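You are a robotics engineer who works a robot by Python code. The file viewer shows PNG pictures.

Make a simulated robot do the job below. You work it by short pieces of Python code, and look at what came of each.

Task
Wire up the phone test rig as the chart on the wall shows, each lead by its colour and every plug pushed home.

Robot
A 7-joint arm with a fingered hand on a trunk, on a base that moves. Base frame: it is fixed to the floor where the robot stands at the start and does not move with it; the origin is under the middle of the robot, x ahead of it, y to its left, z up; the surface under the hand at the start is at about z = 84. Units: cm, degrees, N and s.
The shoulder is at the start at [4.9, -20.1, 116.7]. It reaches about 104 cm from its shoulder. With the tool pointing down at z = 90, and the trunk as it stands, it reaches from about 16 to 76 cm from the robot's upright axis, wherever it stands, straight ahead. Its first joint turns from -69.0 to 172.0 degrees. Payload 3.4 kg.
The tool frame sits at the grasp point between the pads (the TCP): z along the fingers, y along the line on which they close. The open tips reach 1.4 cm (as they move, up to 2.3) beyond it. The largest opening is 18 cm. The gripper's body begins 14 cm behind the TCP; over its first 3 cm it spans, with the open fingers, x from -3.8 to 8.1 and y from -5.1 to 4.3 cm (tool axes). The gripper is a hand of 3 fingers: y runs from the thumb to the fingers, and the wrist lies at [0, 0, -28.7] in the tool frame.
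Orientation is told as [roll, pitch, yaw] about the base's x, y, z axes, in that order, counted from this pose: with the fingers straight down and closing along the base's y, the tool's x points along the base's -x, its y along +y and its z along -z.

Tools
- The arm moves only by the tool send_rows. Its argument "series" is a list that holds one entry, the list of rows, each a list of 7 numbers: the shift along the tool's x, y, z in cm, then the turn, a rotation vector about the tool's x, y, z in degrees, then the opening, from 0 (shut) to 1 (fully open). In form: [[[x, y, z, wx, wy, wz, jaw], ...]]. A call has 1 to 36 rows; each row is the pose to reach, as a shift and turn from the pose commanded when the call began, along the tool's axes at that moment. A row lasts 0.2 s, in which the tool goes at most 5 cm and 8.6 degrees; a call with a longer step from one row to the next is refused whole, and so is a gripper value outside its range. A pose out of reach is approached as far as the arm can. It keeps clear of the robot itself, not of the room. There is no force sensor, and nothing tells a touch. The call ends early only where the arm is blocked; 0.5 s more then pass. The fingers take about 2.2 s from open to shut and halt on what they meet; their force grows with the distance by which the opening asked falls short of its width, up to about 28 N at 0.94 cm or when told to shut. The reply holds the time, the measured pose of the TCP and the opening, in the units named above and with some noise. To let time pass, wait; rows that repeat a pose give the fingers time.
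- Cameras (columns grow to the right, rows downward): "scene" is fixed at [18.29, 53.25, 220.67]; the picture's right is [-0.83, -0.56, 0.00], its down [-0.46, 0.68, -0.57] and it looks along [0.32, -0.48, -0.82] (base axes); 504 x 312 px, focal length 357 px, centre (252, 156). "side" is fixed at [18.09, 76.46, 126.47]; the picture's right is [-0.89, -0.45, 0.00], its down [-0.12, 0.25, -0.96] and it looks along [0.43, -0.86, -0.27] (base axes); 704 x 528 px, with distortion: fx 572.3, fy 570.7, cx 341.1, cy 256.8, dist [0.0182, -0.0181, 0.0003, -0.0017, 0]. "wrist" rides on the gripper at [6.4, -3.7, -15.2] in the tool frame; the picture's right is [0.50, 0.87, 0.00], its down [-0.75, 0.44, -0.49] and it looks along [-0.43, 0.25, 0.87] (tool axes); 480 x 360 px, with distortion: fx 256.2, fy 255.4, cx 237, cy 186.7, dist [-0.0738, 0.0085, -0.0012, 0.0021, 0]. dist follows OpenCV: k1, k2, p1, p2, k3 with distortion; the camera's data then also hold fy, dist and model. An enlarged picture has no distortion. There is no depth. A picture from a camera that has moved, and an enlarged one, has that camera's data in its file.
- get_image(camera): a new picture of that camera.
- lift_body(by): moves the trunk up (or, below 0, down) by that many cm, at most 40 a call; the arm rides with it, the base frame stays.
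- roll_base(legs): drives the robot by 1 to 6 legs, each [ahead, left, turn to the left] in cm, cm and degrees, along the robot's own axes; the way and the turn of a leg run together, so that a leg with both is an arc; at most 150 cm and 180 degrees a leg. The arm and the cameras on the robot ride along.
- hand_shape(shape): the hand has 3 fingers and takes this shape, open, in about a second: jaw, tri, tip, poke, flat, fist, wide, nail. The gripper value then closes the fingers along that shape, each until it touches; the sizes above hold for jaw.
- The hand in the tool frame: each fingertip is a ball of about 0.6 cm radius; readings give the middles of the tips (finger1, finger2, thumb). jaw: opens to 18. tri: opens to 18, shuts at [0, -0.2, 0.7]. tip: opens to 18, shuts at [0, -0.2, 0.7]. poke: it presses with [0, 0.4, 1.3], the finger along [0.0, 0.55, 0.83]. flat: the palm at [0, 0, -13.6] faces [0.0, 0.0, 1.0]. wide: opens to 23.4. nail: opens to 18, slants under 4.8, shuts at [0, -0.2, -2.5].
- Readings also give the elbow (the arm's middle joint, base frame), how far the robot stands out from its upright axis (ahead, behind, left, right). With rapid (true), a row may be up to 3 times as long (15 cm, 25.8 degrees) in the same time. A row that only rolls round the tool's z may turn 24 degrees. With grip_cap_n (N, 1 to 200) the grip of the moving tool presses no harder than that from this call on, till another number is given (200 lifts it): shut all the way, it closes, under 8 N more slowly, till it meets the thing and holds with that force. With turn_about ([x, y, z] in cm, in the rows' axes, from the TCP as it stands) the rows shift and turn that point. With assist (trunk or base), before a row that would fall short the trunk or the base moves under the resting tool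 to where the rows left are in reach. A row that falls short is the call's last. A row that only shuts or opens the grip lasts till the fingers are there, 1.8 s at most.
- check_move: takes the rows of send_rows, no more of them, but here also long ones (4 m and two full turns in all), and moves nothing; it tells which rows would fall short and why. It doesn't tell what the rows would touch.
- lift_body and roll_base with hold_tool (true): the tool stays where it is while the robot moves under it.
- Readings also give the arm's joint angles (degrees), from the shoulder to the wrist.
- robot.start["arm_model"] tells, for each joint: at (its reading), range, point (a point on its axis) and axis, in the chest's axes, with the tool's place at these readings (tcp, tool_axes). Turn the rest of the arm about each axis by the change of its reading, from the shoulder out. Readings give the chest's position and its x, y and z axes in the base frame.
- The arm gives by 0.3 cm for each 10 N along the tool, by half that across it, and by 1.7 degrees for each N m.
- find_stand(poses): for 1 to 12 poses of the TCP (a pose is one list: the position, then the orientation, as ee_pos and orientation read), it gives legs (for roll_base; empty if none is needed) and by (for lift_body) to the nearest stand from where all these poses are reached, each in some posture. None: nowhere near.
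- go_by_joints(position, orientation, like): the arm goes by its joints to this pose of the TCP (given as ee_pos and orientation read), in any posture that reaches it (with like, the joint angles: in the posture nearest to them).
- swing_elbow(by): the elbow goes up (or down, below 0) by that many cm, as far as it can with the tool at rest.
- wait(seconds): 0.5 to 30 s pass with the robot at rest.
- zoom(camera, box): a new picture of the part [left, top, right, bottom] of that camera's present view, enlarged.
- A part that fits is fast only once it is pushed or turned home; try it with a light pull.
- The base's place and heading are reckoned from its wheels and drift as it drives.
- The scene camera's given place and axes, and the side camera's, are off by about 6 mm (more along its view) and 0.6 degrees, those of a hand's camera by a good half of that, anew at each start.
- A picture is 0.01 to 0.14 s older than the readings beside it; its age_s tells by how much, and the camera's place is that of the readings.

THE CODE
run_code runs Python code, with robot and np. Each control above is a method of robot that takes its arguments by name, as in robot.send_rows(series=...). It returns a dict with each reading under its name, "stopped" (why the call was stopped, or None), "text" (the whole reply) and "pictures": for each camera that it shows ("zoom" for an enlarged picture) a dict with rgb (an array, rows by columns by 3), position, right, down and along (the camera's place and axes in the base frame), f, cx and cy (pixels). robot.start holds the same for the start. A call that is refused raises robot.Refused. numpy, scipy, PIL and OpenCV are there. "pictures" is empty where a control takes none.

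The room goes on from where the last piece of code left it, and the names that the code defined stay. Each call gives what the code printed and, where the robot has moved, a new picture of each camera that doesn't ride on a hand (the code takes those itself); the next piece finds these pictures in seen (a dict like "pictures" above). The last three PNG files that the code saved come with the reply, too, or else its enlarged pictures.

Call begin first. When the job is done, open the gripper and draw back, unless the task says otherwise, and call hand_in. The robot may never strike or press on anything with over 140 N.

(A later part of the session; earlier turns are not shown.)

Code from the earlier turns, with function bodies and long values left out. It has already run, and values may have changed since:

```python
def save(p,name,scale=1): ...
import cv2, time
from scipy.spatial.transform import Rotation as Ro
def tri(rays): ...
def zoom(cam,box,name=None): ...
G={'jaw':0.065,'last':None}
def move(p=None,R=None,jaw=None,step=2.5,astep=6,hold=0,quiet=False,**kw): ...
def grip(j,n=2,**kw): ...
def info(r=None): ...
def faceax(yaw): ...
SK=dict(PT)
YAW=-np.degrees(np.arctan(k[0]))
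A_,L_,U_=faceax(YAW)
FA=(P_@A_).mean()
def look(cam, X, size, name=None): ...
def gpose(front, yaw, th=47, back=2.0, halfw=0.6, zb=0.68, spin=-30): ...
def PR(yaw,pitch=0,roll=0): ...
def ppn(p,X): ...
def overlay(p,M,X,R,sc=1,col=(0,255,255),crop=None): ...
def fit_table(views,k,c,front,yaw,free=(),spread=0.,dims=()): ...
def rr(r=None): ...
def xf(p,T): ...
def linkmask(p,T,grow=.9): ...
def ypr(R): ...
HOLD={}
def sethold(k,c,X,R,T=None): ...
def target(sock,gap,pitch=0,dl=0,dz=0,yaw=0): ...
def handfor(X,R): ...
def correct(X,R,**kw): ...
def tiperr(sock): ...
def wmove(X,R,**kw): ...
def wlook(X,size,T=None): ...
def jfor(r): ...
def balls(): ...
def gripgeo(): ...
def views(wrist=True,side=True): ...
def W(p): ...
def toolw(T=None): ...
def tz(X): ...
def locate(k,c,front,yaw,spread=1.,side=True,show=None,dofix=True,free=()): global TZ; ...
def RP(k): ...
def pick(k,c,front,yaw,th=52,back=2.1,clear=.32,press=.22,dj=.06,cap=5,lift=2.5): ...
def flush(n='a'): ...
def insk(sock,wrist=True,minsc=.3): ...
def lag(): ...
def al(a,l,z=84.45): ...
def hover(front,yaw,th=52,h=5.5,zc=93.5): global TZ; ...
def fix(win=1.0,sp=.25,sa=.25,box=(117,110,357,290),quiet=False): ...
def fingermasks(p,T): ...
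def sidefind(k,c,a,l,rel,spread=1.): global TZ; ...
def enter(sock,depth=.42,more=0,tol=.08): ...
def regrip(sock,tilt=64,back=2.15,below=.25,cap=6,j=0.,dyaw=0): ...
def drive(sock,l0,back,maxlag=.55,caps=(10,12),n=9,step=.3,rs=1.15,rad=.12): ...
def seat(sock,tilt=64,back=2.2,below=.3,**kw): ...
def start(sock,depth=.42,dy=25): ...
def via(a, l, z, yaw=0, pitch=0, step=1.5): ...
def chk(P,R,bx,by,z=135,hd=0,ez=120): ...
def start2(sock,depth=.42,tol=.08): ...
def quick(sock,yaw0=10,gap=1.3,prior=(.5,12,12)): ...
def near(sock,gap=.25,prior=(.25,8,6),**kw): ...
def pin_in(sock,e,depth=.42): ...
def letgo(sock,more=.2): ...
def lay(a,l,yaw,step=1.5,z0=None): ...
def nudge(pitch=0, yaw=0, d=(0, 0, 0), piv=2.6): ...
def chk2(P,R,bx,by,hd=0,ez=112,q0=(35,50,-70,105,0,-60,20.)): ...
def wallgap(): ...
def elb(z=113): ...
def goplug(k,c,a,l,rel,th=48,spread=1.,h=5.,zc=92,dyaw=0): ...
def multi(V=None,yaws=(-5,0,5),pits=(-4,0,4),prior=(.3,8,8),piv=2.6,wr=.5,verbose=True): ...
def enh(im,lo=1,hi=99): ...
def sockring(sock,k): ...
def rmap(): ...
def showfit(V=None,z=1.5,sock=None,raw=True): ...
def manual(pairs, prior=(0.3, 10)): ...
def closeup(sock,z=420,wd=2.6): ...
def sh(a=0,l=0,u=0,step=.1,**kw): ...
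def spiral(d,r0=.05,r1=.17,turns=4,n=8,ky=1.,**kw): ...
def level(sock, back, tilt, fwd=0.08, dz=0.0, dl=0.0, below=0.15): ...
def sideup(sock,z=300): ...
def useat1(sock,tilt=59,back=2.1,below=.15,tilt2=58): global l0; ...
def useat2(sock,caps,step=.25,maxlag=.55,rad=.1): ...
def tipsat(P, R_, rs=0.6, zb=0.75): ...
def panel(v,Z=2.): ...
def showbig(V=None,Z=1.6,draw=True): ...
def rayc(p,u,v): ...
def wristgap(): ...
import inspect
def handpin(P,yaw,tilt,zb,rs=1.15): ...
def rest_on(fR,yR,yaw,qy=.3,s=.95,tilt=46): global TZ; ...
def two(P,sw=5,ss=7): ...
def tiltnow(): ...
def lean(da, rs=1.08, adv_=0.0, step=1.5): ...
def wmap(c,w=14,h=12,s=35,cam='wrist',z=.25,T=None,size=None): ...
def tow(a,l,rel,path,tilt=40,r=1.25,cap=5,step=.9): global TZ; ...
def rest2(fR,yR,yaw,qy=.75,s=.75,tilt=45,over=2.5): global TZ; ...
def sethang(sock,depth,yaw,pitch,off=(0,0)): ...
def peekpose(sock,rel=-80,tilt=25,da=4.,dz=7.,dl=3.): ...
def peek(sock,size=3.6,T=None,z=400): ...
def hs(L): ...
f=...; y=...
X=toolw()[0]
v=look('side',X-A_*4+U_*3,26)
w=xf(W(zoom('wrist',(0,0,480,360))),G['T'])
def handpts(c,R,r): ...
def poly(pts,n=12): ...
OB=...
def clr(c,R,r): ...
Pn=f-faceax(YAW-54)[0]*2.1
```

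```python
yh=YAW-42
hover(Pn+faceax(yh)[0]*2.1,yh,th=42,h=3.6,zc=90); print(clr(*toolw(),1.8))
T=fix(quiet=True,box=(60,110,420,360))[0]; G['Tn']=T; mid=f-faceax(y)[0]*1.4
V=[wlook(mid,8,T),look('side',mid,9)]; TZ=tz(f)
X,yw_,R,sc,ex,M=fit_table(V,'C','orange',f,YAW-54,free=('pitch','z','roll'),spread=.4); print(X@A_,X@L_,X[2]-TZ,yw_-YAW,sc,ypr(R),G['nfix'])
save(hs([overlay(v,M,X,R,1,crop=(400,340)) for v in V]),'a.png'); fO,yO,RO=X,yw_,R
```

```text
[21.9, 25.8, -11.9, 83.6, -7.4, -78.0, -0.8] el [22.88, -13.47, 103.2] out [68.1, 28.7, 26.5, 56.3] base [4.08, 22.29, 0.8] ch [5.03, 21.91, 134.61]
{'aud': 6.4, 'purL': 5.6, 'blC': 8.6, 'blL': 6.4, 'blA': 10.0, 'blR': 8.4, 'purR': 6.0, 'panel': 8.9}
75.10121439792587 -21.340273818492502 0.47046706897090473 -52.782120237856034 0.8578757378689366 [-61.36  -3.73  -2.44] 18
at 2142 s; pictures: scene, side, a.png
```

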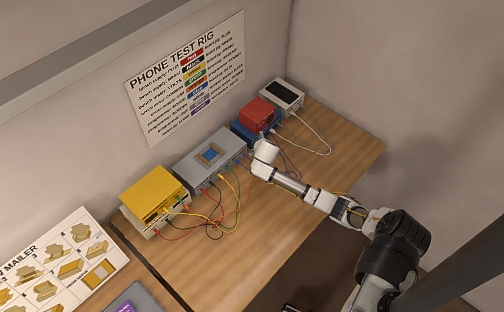

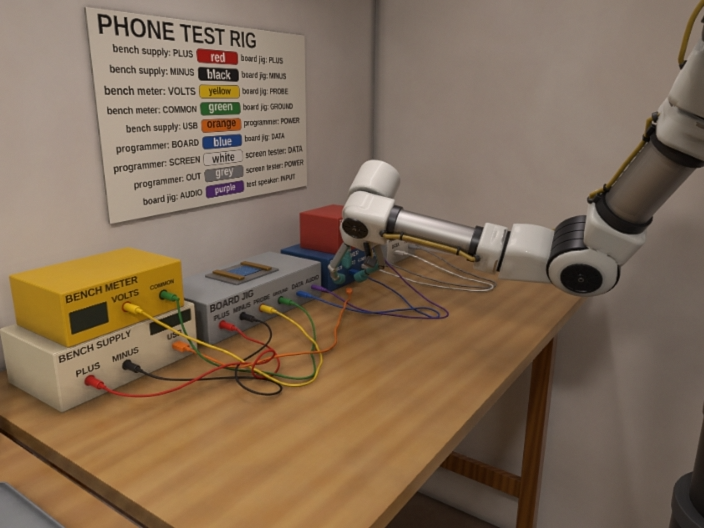

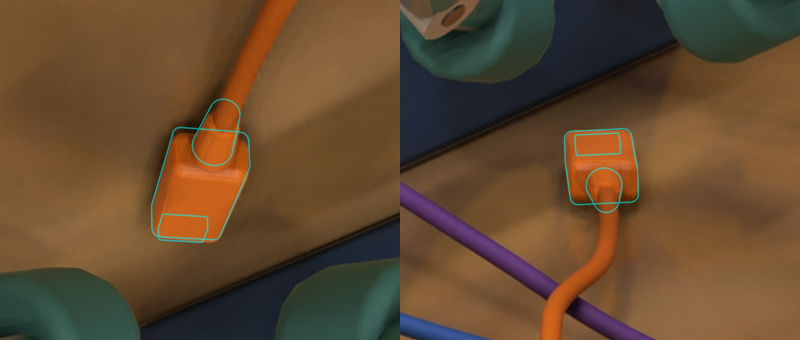

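```python
Pn=fO-faceax(yO)[0]*2.2; yh=YAW-44; f2=Pn+faceax(yh)[0]*2.2; f2[2]=TZ+.375
G['pics']=[]
pick('C','orange',f2,yh,th=42,back=2.2,press=.3,dj=.1,cap=5,lift=1.5)
G['Tn']=G['T']; HOLD['R']=HOLD['R']@PR(0,-8); HOLD['X']=HOLD['X']+HOLD['R'][:,2]*-.1
via(74,-19.3,87.2,yaw=-22,step=1.5)
G['wide']=False
move(*handfor(*target('pPOWER',1.,dl=0,dz=.1,pitch=4)),step=1.2,astep=5,quiet=True); G['V']=views()
print(tiperr('pPOWER'),G['nfix'],tiltnow())
save(showfit(sock='pPOWER'),'b.png')
```

```text
centre -0.08 axial 0.13 yaw -10.0 sc 0.90; ez -0.15 down [-0.13  0.05  0.15] [0.59 2.5  0.56] [1.84 1.88 1.8 ]
closed [1.41 0.68 1.09] lifted [1.27 0.81 1.27]
via 74 -19.3 87.2 [1.33 1.11 1.3 ]
  tip depth,left,up [-1.04  0.13  0.16] r [1.37 1.09 1.3 ]
[-1.04  0.13  0.16] 7 51.999999999999964
at 2154 s; pictures: scene, side, a.png, b.png
```

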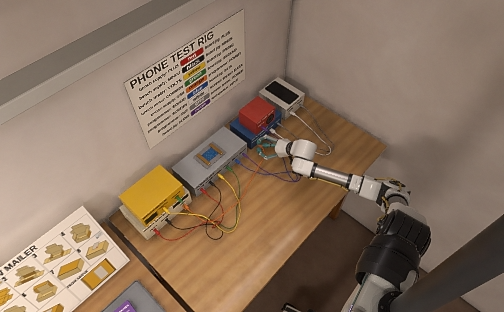

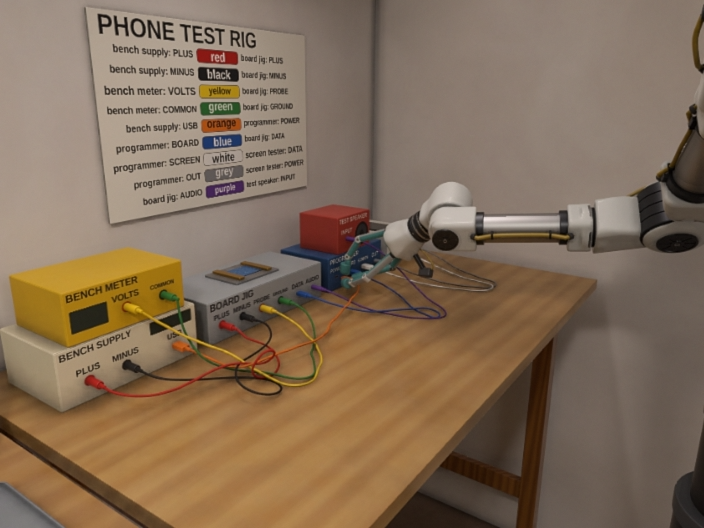

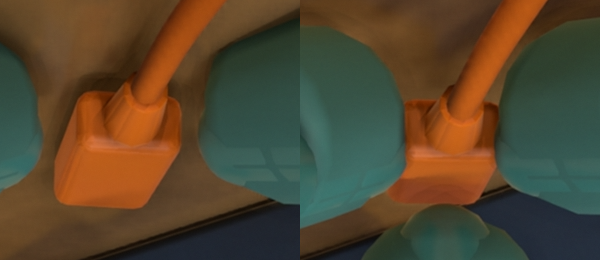

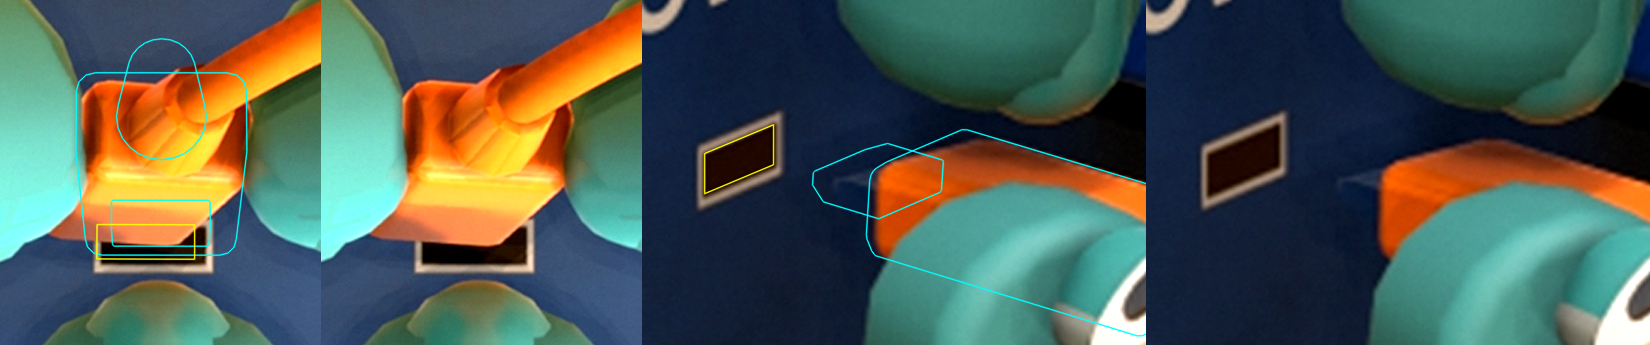

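```python
nudge(yaw=-9.5,pitch=-4,d=(.05,.04,.075)); gripgeo()
correct(*target('pPOWER',.25,dl=.07,dz=.05,pitch=2,yaw=-3),astep=4)
G['V']=views(); print(tiperr('pPOWER'),G['nfix'],tiltnow(),clr(*toolw(G['Tn']),1.3))
save(showfit(sock='pPOWER'),'b.png')
```

```text
pinch 2.24 behind, 0.18 above axis; top tip 1.22 behind, 1.51 above; lean 51.1
  tip depth,left,up [-0.15  0.19  0.06] r [1.37 1.09 1.3 ]
[-0.15  0.19  0.06] 12 53.954061689239616 {'aud': 4.5, 'purL': 4.3, 'blC': 9.0, 'blL': 4.9, 'blA': 1.3, 'blR': 1.4, 'purR': -0.6, 'panel': 0.6}
at 2155 s; pictures: scene, side, b.png
```

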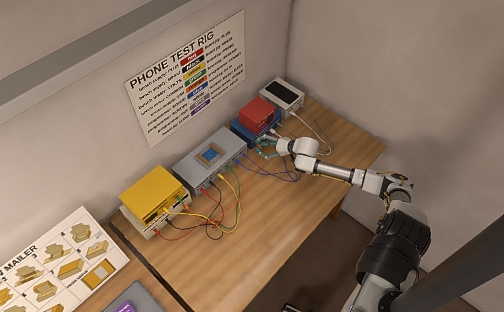

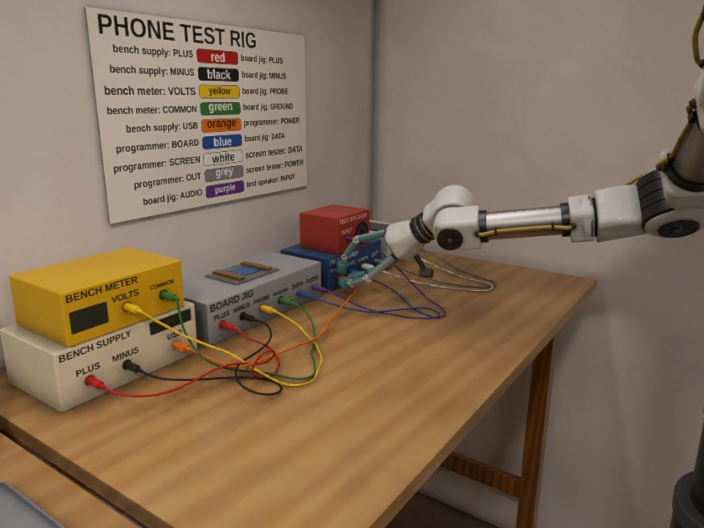

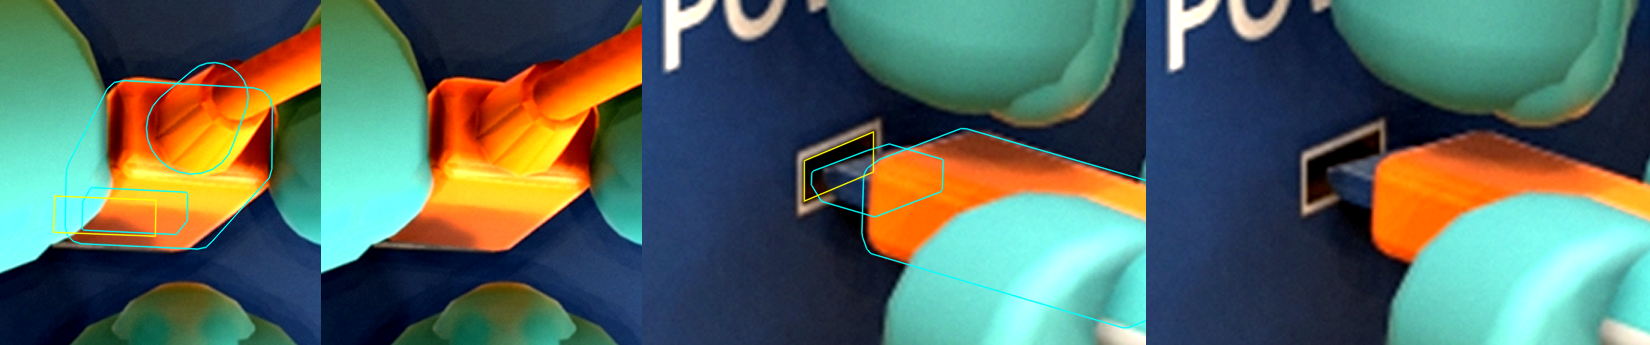

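```python
nudge(yaw=-3.7)
sh(.06,.1,.02)
spiral(.36,r0=.02,r1=.07,turns=2)
G['V']=views(); print(tiperr('pPOWER'),G['nfix'],lag())
save(showfit(sock='pPOWER'),'b.png')
```

```text
tip depth,left,up [ 0.27 -0.03  0.02] r [1.37 1.09 1.22]
[ 0.27 -0.03  0.02] 12 [0.07 0.13 0.02]
at 2159 s; pictures: scene, side, b.png
```

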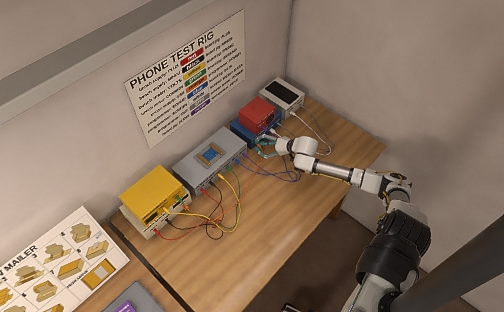

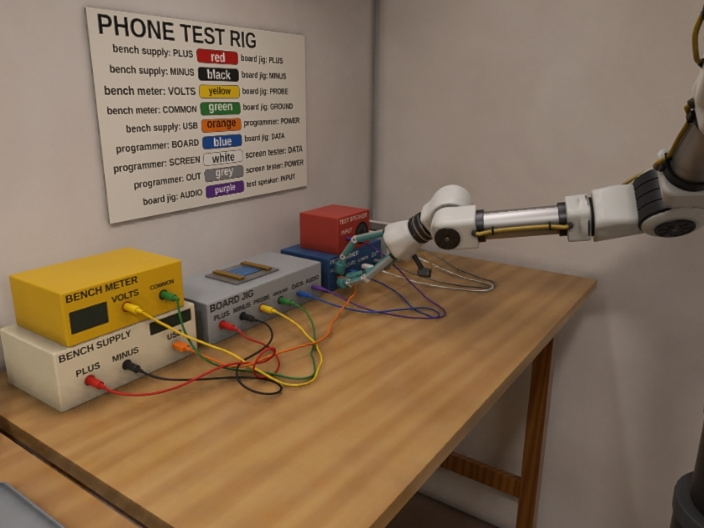

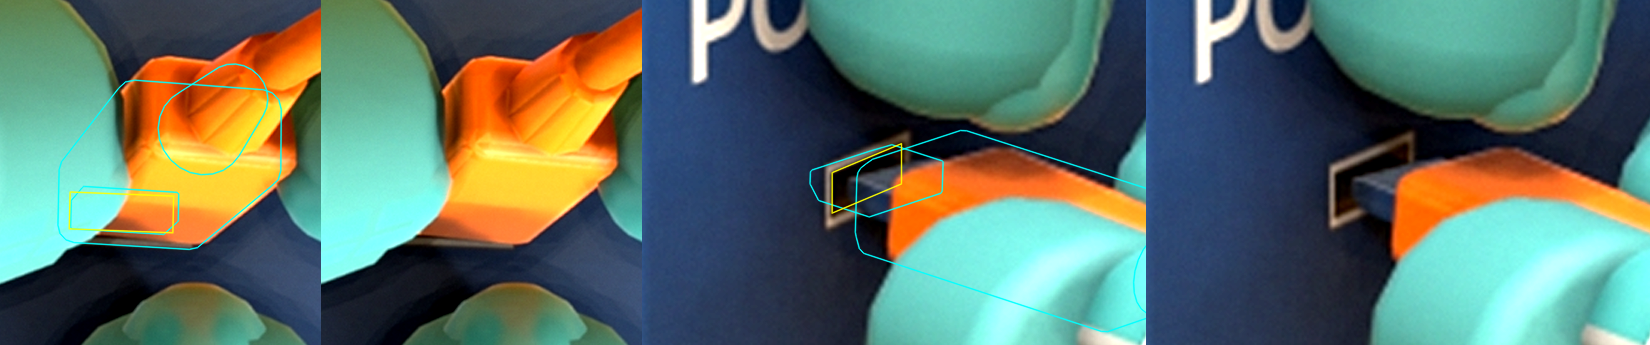

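```python
nudge(yaw=-2,pitch=3,d=(-.3,.1,-.15))
sh(-1.5,.5,-.8,step=1.); print(rr())
via(72.5,-20.3,85.1,yaw=-22,pitch=0,step=1.5)
via(71,-20.8,84.45,yaw=-25,pitch=0,step=.8)
grip(jfor(RP('C')+.45),grip_cap_n=200); move(G['p']+[0,0,3.5]-A_*1+L_*.5,step=1,quiet=True)
f,y=sidefind('C','orange',71,-20.8,-30,spread=1.5)
save(hs([wmap((68,-16),w=22,h=18,s=28),cv2.resize(look('side',al(68,-4,85),50)['rgb'],(704,528)),G['sf']]),'a.png')
```

```text
[1.37 1.09 1.22]
via 72.5 -20.3 85.1 [1.37 1.09 1.22]
via 71 -20.8 84.45 [1.37 1.09 1.22]
side: a,l 70.6 -21.1 rel yaw -44.9 score 0.89
at 2166 s; pictures: scene, side, a.png
```

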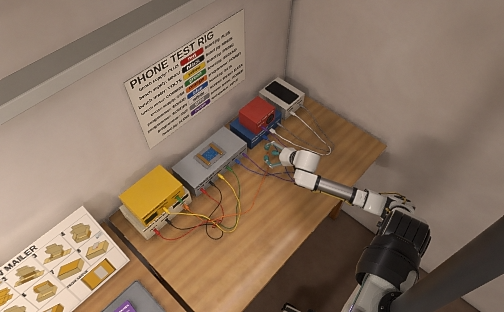

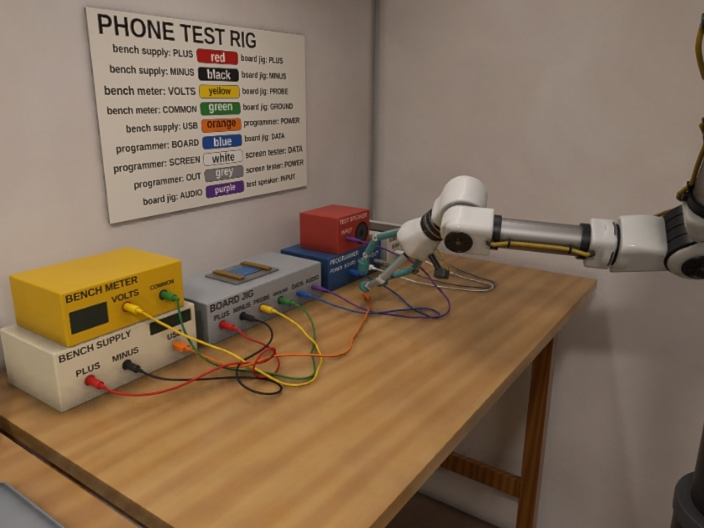

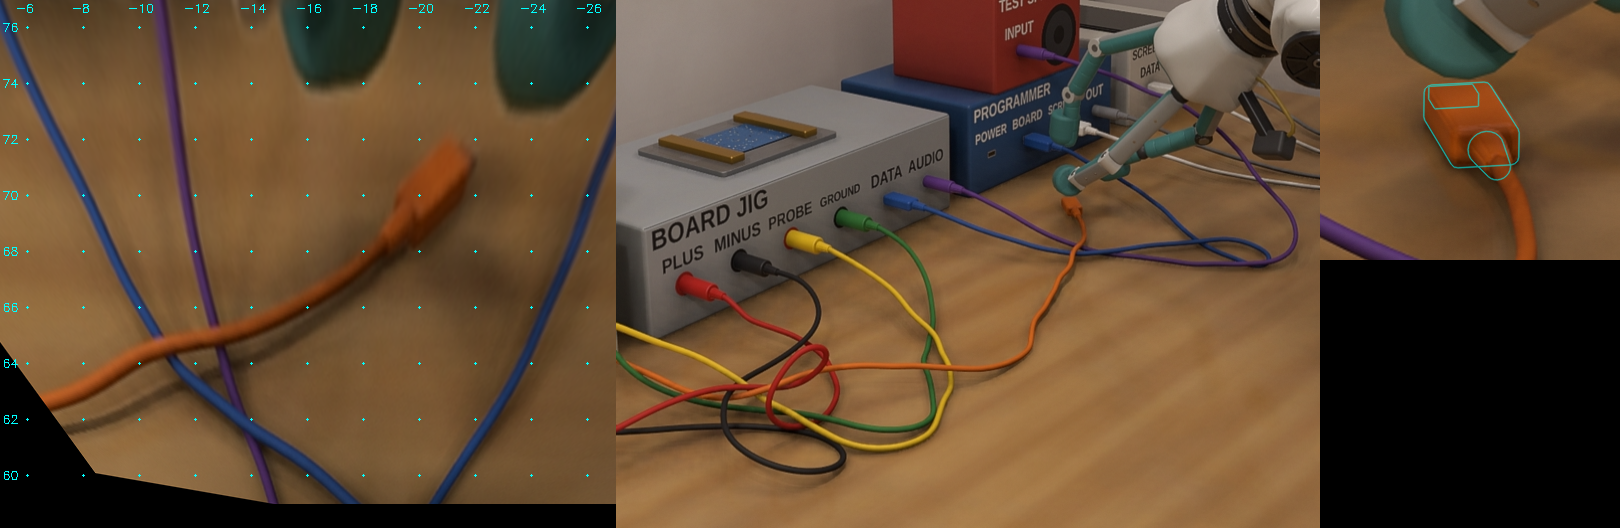

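```python
gp,gR=gpose(f,y,th=42,back=1.7); print(clr(gp,gR,1.8))
hover(f,y,th=42,h=3.6,zc=90)
T=fix(quiet=True,box=(60,110,420,360))[0]; G['Tn']=T; mid=f-faceax(y)[0]*1.4
V=[wlook(mid,8,T),look('side',mid,9)]; TZ=tz(f)
X,yw_,R,sc,ex,M=fit_table(V,'C','orange',f,y,free=('pitch','z','roll'),spread=.4); print(X@A_,X@L_,X[2]-TZ,yw_-YAW,sc,ypr(R),G['nfix'])
save(hs([overlay(v,M,X,R,1,crop=(400,340)) for v in V]),'a.png'); fO,yO,RO=X,yw_,R
```

```text
{'aud': 4.0, 'purL': 1.4, 'blC': 6.3, 'blL': 3.2, 'blA': 3.8, 'blR': 2.5, 'purR': 2.9, 'panel': 5.9}
[15.6, 26.2, -10.5, 92.4, -8.9, -83.1, 2.4] el [19.24, -13.83, 101.49] out [63.5, 28.7, 26.5, 55.5] base [4.08, 22.29, 0.8] ch [4.82, 21.96, 134.79]
70.59129637642616 -21.027211890944717 0.46660512282909394 -44.09054439295001 1.0176266002757952 [-52.67   1.52   2.24] 20
at 2169 s; pictures: scene, side, a.png
```

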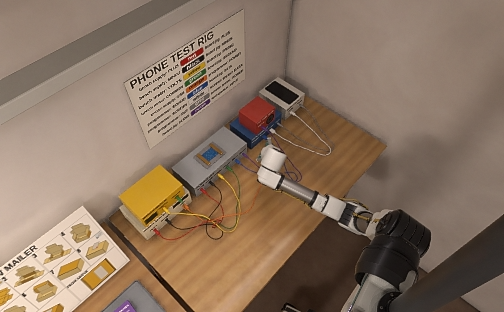

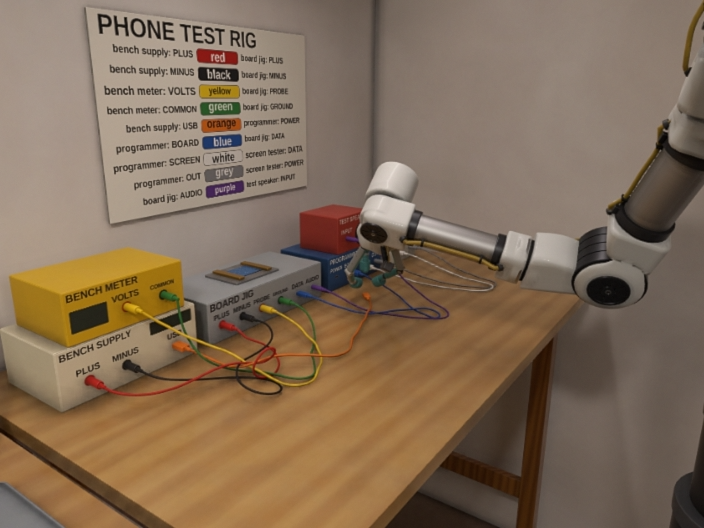

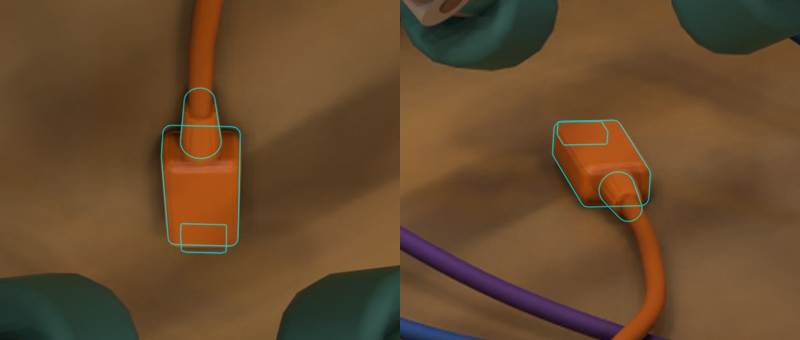

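```python
move(G['p']+[0,0,3]-A_*3,quiet=True)
wmove(*handpin(al(56,-13),YAW-25,38,11),quiet=True); info()
save(hs([wmap((58,-10),w=36,h=26,s=22),wmap((58,-6),w=44,h=34,s=17,cam='side',size=50)]),'a.png')
```

```text
[-4.2, 30.9, -3.1, 129.6, 3.2, -94.3, -11.4] el [7.69, -17.09, 101.31] out [52.1, 28.8, 26.5, 48.0] base [4.07, 22.29, 0.8] ch [4.73, 22.06, 134.75]
at 2171 s; pictures: scene, side, a.png
```

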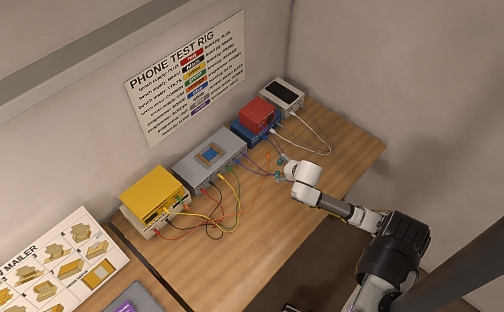

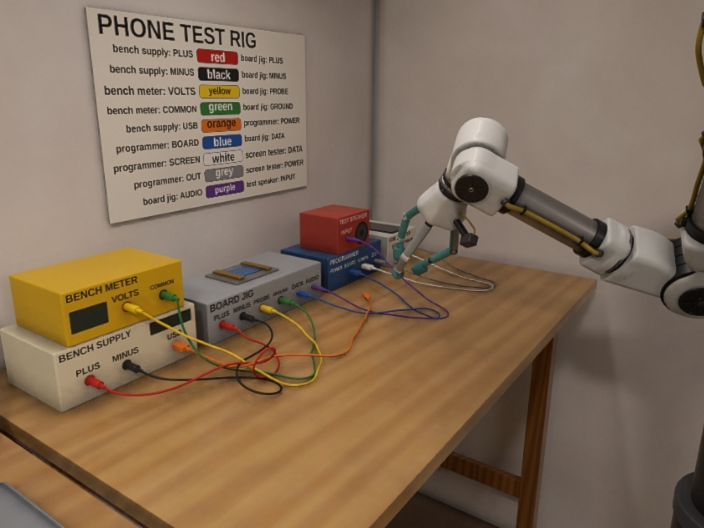

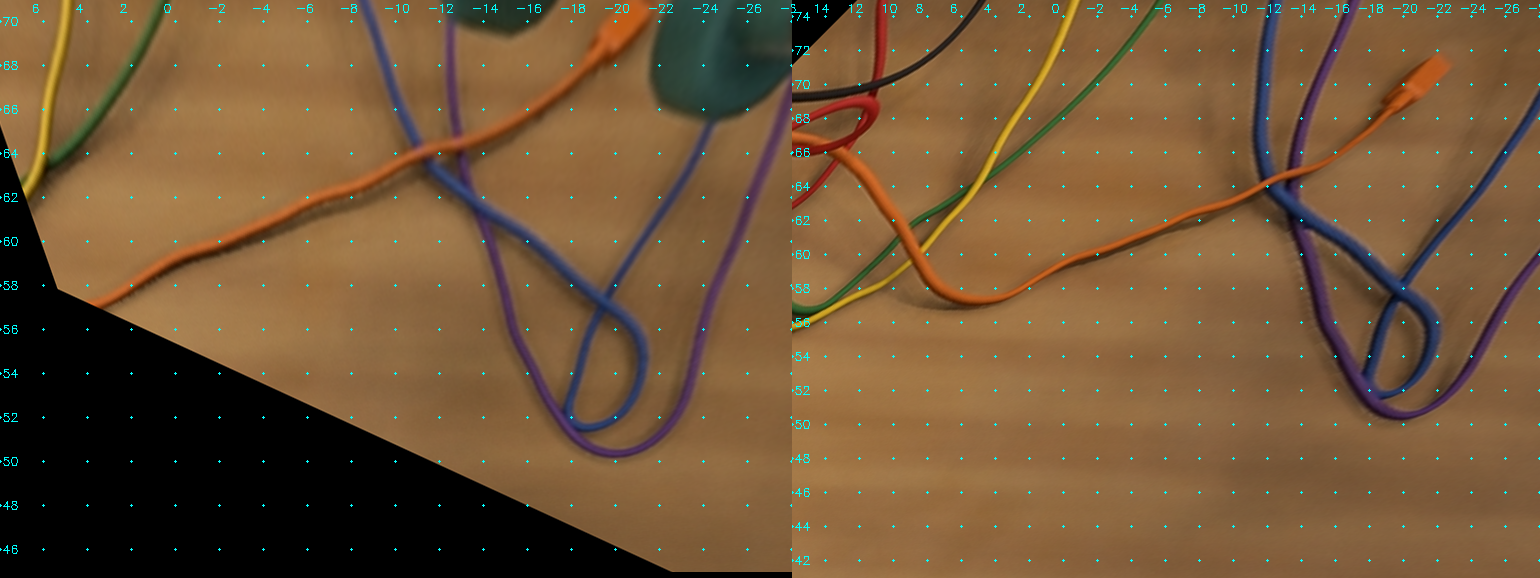

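```python
hover(fO,yO,th=44,h=3.6,zc=90); f=fO.copy(); f[2]=tz(f)+.375
G['pics']=[]
pick('C','orange',f,yO,th=44,back=1.75,press=.3,dj=.1,cap=5,lift=1.5)
ywr=YAW-41; a=faceax(ywr)[0]; P=al(60,-16.35)+a*1.35; TZ=tz(P); G['restP']=(P,ywr); G['Tn']=G['T']
wmove(*handpin(P-a*1.5,ywr,44,3.,rs=1.4),step=2,quiet=True)
wmove(*handpin(P,ywr,42,2.2,rs=1.4),step=1.,quiet=True); print('over',rr()); i0=two(P+[0,0,.9],6,9)
wmove(*handpin(P,ywr,42,1.0,rs=1.4),step=.35,quiet=True); print('down',rr(),balls()); i1=two(P+[0,0,.6],6,9)
grip(jfor(1.62),grip_cap_n=5); print(rr())
wmove(*handpin(P,ywr,42,.45,rs=1.4),step=.2,quiet=True); print('down',rr(),balls(),np.array(G['last']['ee_pos'])-G['p']); i2=two(P+[0,0,.6],6,9)
save(np.vstack([i0,i1,i2]),'b.png')
```

```text
[14.1, 25.6, -10.1, 93.1, -11.2, -81.0, 2.2] el [18.53, -13.41, 101.43] out [63.4, 28.7, 26.5, 55.3] base [4.08, 22.29, 0.8] ch [4.82, 21.95, 134.62]
centre -0.07 axial -0.08 yaw -0.5 sc 0.98; ez -0.03 down [0.07 0.09 0.22] [0.7  2.45 0.54] [1.76 1.89 1.77]
closed [1.25 0.47 1.17] lifted [1.46 0.96 1.39]
over [1.46 1.04 1.28]
down [1.46 1.04 1.28] [0.8  1.99 0.72]
[1.62 1.54 1.69]
down [1.69 1.69 1.64] [0.57 2.19 0.71] [ 0.07 -0.2   0.23]
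at 2189 s; pictures: scene, side, a.png, b.png
```

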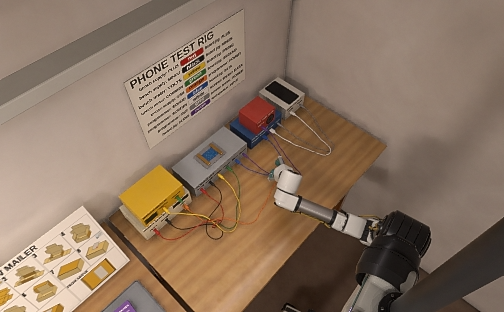

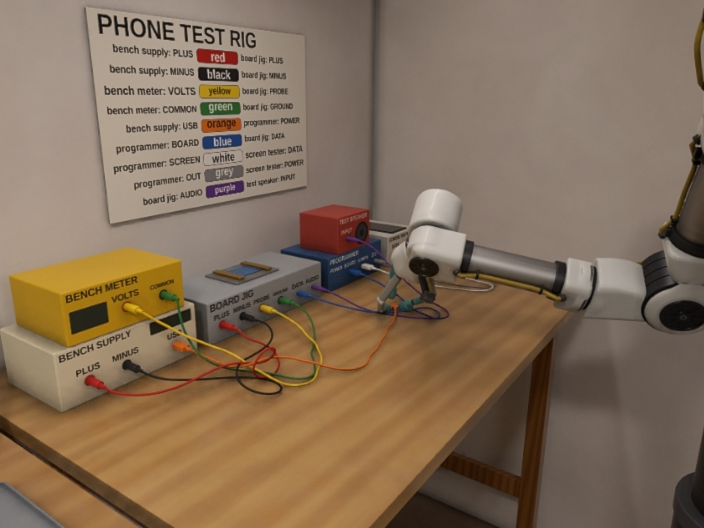

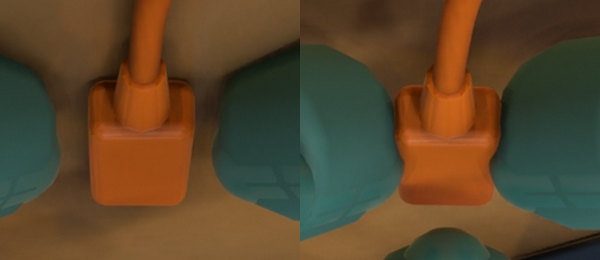

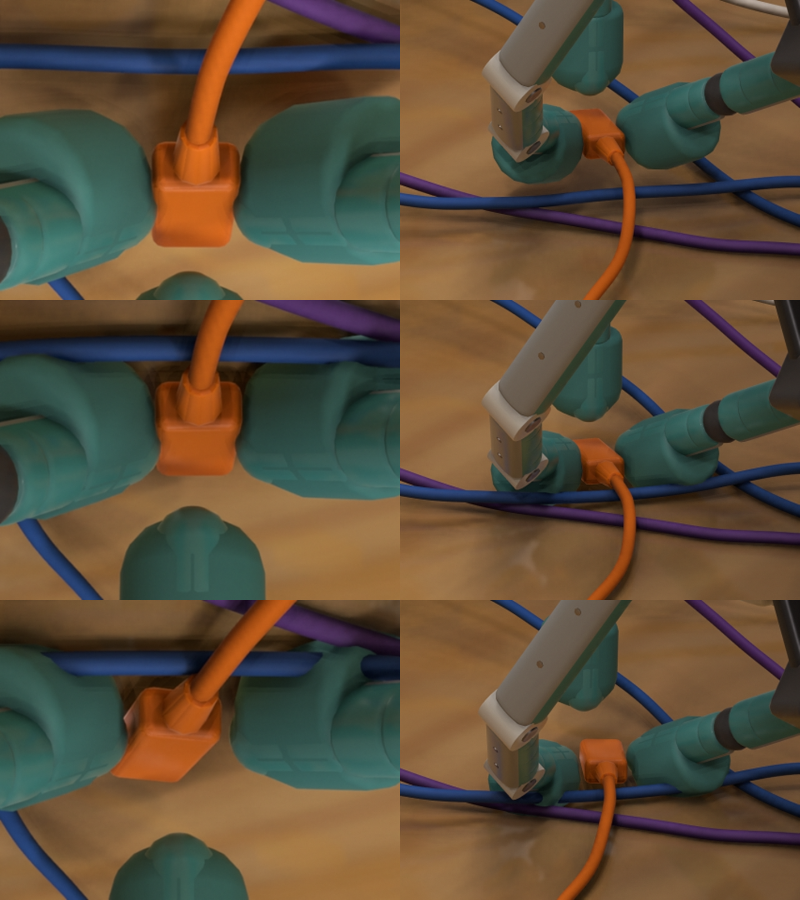

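```python
T=G['T']; f0=P+faceax(ywr-15)[0]*1.9; f0[2]=TZ+.375; mid=P+[0,0,TZ+.5-P[2]]
V=[wlook(mid,6,T),look('side',mid,8)]
X,yw_,R,sc,ex,M=fit_table(V,'C','orange',f0,ywr-15,free=('pitch','z','roll'),spread=.5); print(X@A_,X@L_,X[2]-TZ,yw_-YAW,sc,ypr(R))
sethold('C','orange',X,R,T); G['Tn']=T; G['plug']=(X,R); gripgeo()
save(hs([overlay(v,M,X,R,1,crop=(440,340)) for v in V]),'a.png')
```

```text
62.11505998441933 -19.26152084388522 0.21735612686210004 -56.76188349919684 0.587283686778088 [-65.34  -4.02  -5.14]
  pinch 2.24 behind, 0.26 above axis; top tip 0.47 behind, 1.95 above; lean 44.2
at 2189 s; pictures: a.png
```

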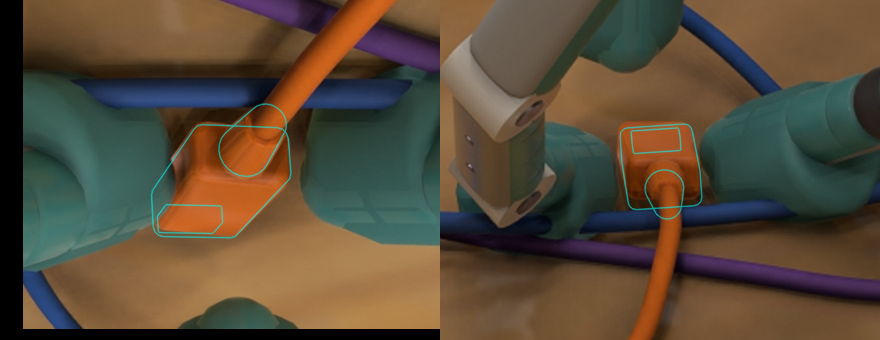

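```python
ywr=YAW-49; P=P+faceax(ywr)[0]*.12
wmove(*handpin(P,ywr,42,.42,rs=1.4),step=.2,astep=3,quiet=True); print(rr(),balls()); i0=two(P+[0,0,.6],6,9)
grip(jfor(RP('C')-.12),3,grip_cap_n=6); print(rr()); i1=two(P+[0,0,.6],6,9)
wmove(*handpin(P,ywr,42,1.0,rs=1.4),step=.2,quiet=True); wmove(*handpin(P,ywr,42,2.4,rs=1.4),step=.6,quiet=True); print(rr())
Rp=PR(ywr,-7); X=np.array([P[0],P[1],TZ+2.35])+Rp[:,0]*1.7
p_,R_=handpin(P,ywr,42,2.4,rs=1.4); HOLD.update(k='C',c='orange',X=R_.T@(X-p_),R=R_.T@Rp)
G['V']=views(); gripgeo()
save(np.vstack([np.hstack([i0,i1]),cv2.resize(showfit(),(1600,335))]),'b.png')
```

```text
[1.65 1.69 1.64] [0.74 2.38 0.88]
[1.3  0.38 1.09]
[1.26 0.79 1.3 ]
  pinch 1.67 behind, 0.03 above axis; top tip 0.89 behind, 1.31 above; lean 49.0
at 2193 s; pictures: scene, side, b.png
```

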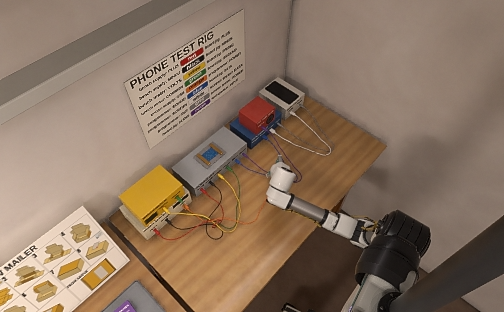

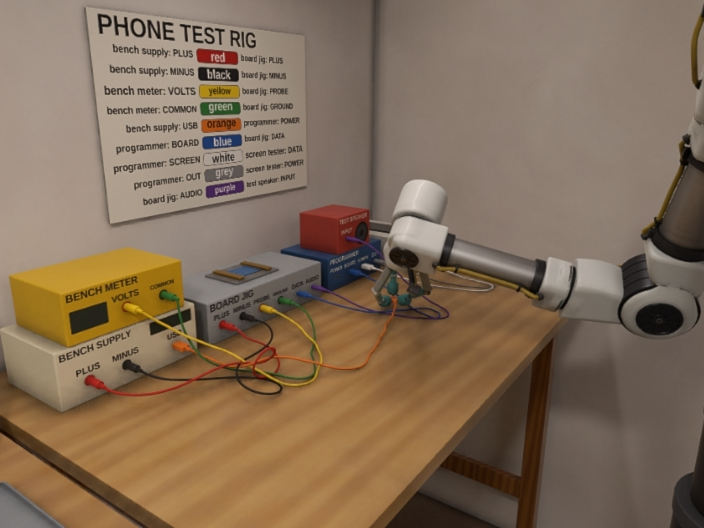

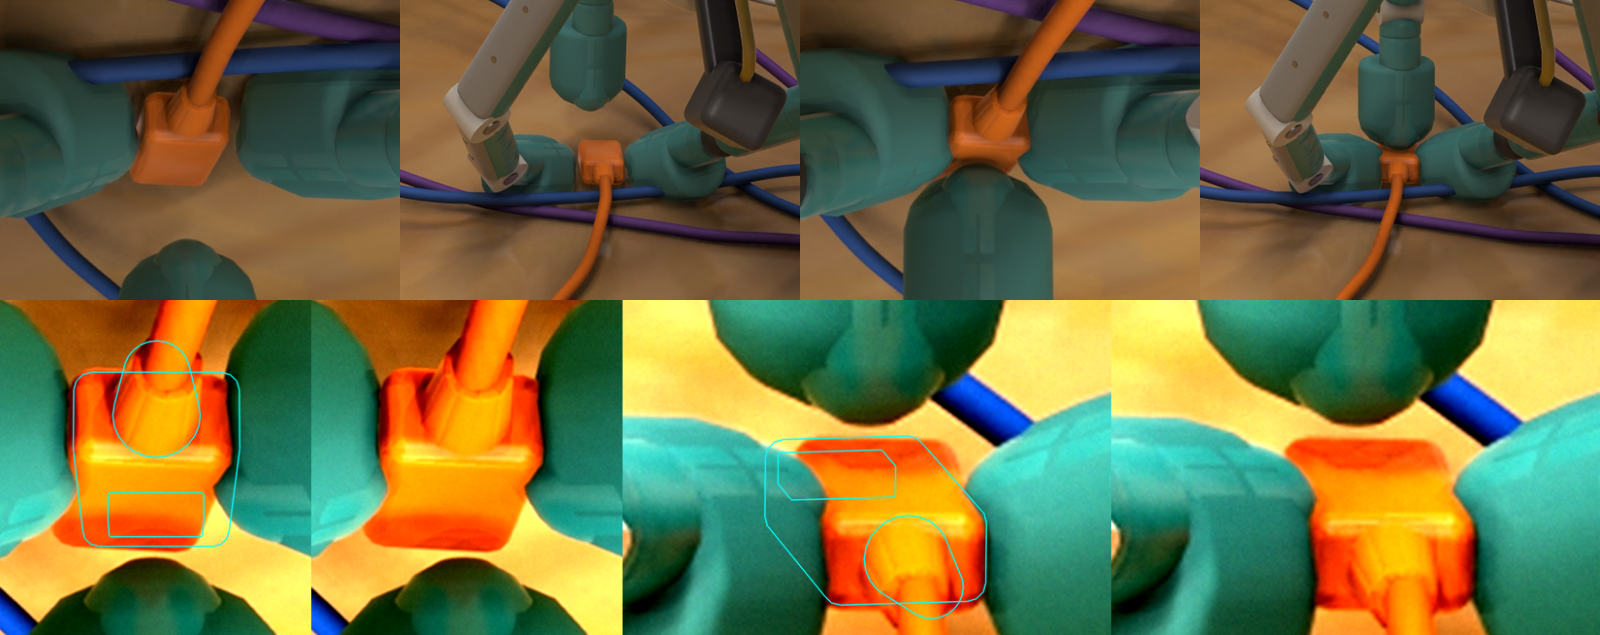

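```python
nudge(yaw=-5.5,d=(0,-.04,0))
def showtips(im):
    im=im.copy()
    for x0,x1,v,Mx,s in G['panels'][::2]:
        for t in np.array(G['last']['fingertips']):
            q=ppn(v,t[None])[0]@Mx[:,:2].T+Mx[:,2]; cv2.circle(im,(int(q[0]+x0),int(q[1])),int(.6*s),(255,0,255),1,cv2.LINE_AA)
    return im
via(66,-17.5,88,yaw=-35,step=2.5)
via(73.5,-18.5,87.6,yaw=-14,step=2.5)
G['wide']=False
move(*handfor(*target('pPOWER',.8,dl=.1,dz=.05,pitch=3,yaw=-3)),step=1.5,astep=5,quiet=True); G['V']=views()
print(tiperr('pPOWER'),G['nfix'],tiltnow())
save(showtips(showfit(sock='pPOWER')),'b.png')
```

```text
via 66 -17.5 88 [1.26 0.79 1.3 ]
via 73.5 -18.5 87.6 [1.26 0.79 1.3 ]
  tip depth,left,up [-0.75  0.16  0.02] r [1.15 0.68 1.28]
[-0.75  0.16  0.02] 13 51.986777113310794
at 2200 s; pictures: scene, side, b.png
```

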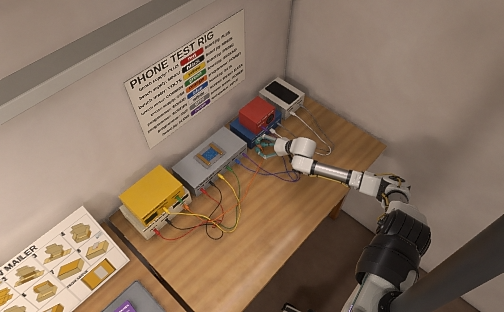

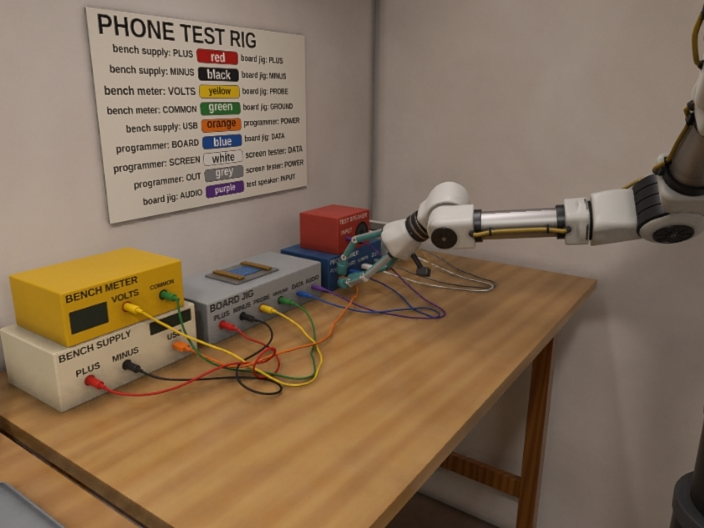

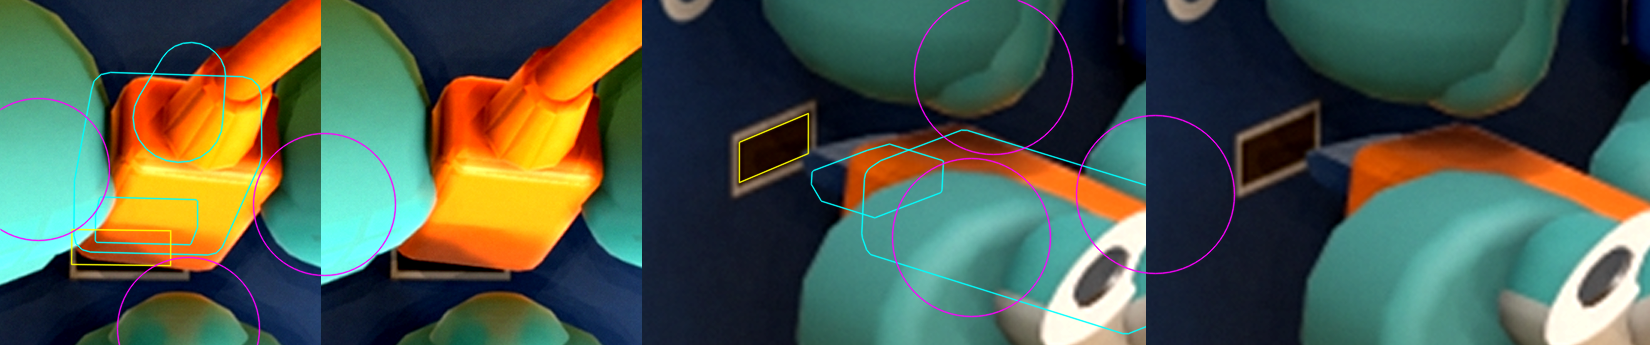

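```python
HOLD['R']=HOLD['R']@PR(0,0,4); nudge(yaw=-4,pitch=1,d=(.05,.16,.04))
correct(*target('pPOWER',.22,dl=.12,dz=.05,pitch=3,yaw=-5),astep=4)
G['V']=views(); print(tiperr('pPOWER'),G['nfix'],tiltnow())
save(showfit(sock='pPOWER'),'b.png')
```

```text
tip depth,left,up [-0.27  0.13  0.08] r [1.3  0.92 1.16]
[-0.27  0.13  0.08] 11 50.74195892985412
at 2204 s; pictures: scene, side, b.png
```

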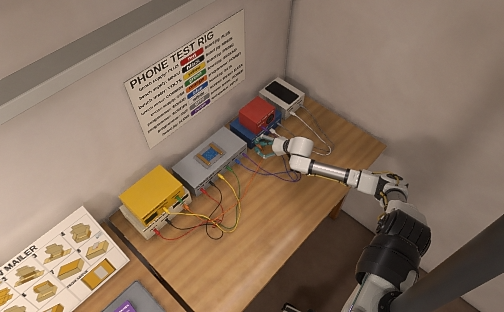

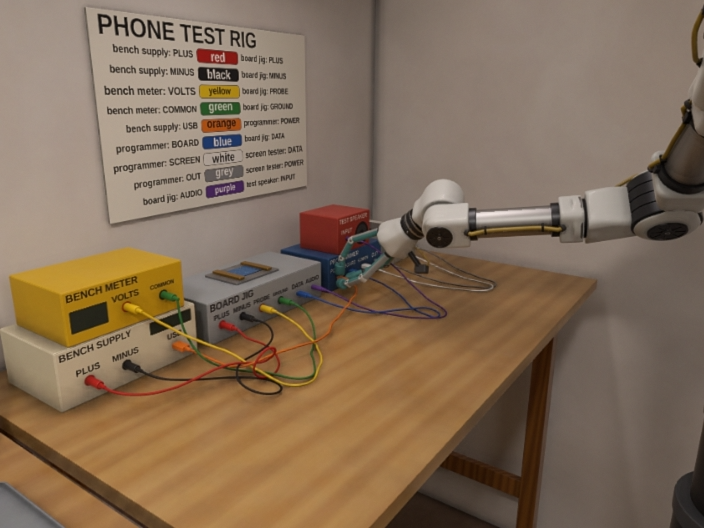

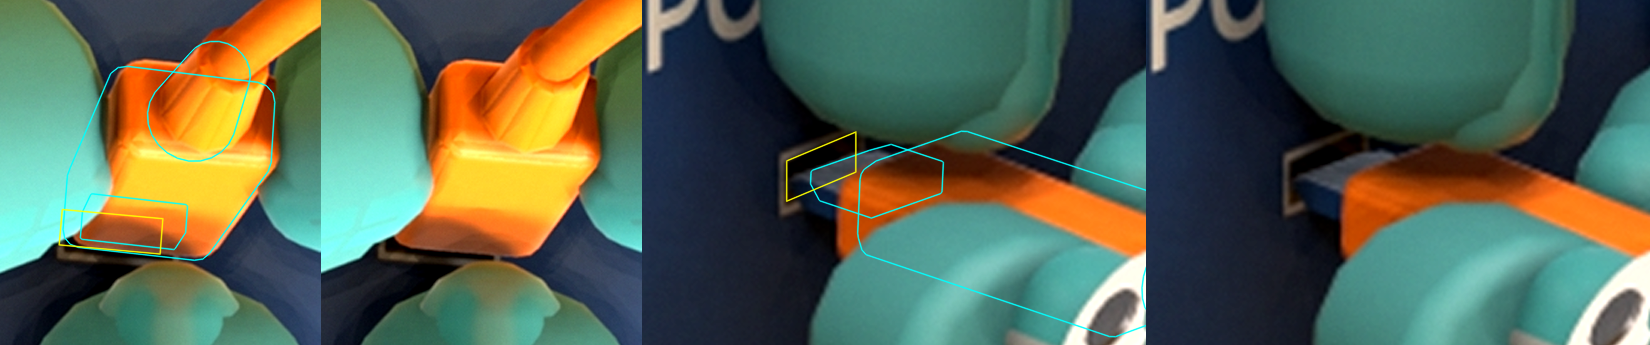

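```python
HOLD['R']=HOLD['R']@PR(0,0,-2); nudge(pitch=1,d=(.16,.05,-.1))
sh(0,-.07,.09)
spiral(.36,r0=.02,r1=.07,turns=2)
G['V']=views(); print(tiperr('pPOWER'),G['nfix'],lag())
save(showfit(sock='pPOWER'),'b.png')
```

```text
tip depth,left,up [0.24 0.16 0.18] r [1.47 0.92 1.16]
[0.24 0.16 0.18] 11 [-0.01  0.12  0.06]
at 2209 s; pictures: scene, side, b.png
```

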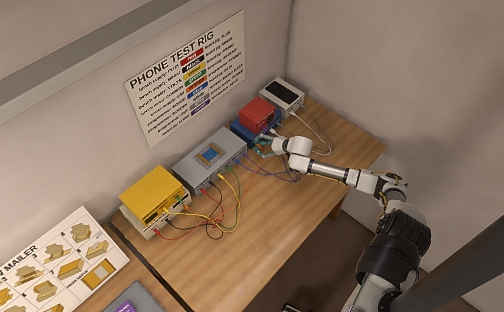

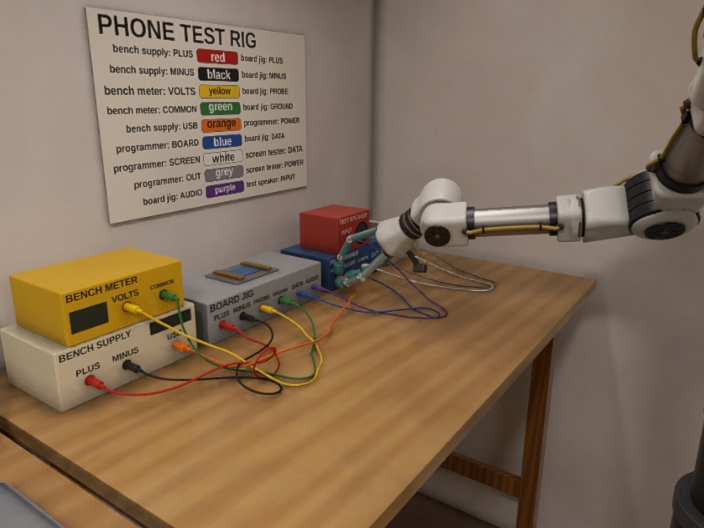

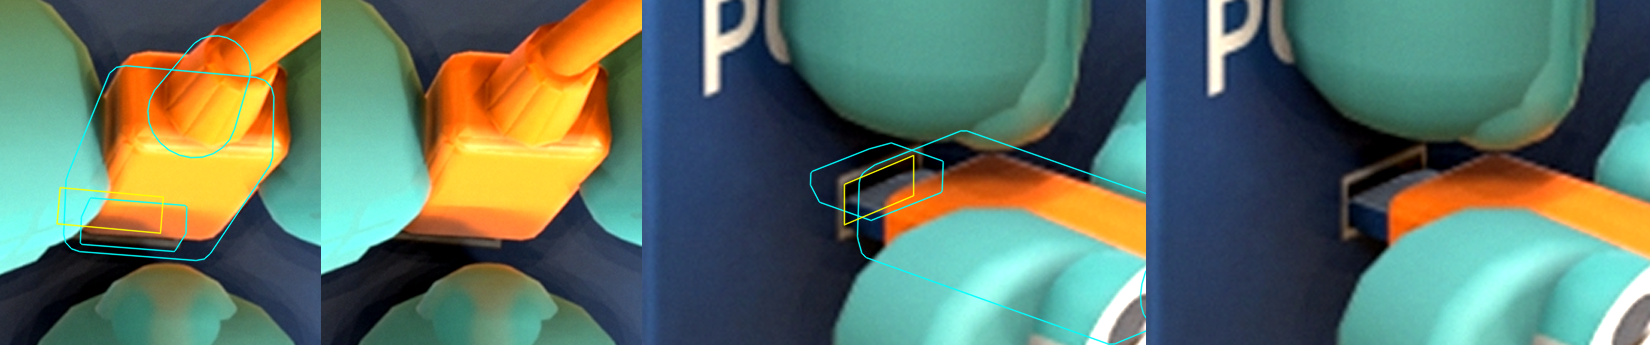

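```python
nudge(pitch=-1,yaw=-1,d=(-.22,.06,-.12)); X,R=G['plug']; tip=X+R[:,0]*.66; print(ypr(R)-[YAW,0,0]); tiperr('pPOWER')
D=Ro.from_rotvec(-L_*9,degrees=True).as_matrix()
correct(tip+A_*.07+D@(X-tip),D@R,astep=3,step=.2); print(rr(),tiltnow())
G['log']=[]; i0=closeup('pPOWER',300,wd=4.5)
grip(jfor(1.75),grip_cap_n=200); g=insk('pPOWER')
G['log']+=[i0,showfit(sock='pPOWER',V=views(),z=1.3)]; flush()
```

```text
[-6.15  2.94 -1.88]
  tip depth,left,up [ 0.03  0.18 -0.01] r [1.47 0.92 1.16]
[1.47 0.92 1.16] 59.74176007048792
pPOWER gap 0.73 (depth -0.07) yaw -12.1 pitch 17.6 roll 6.2 off [0.12 0.05] [1.46, 0.54] [1.89, 0.57]
at 2211 s; pictures: scene, side, a.png
```

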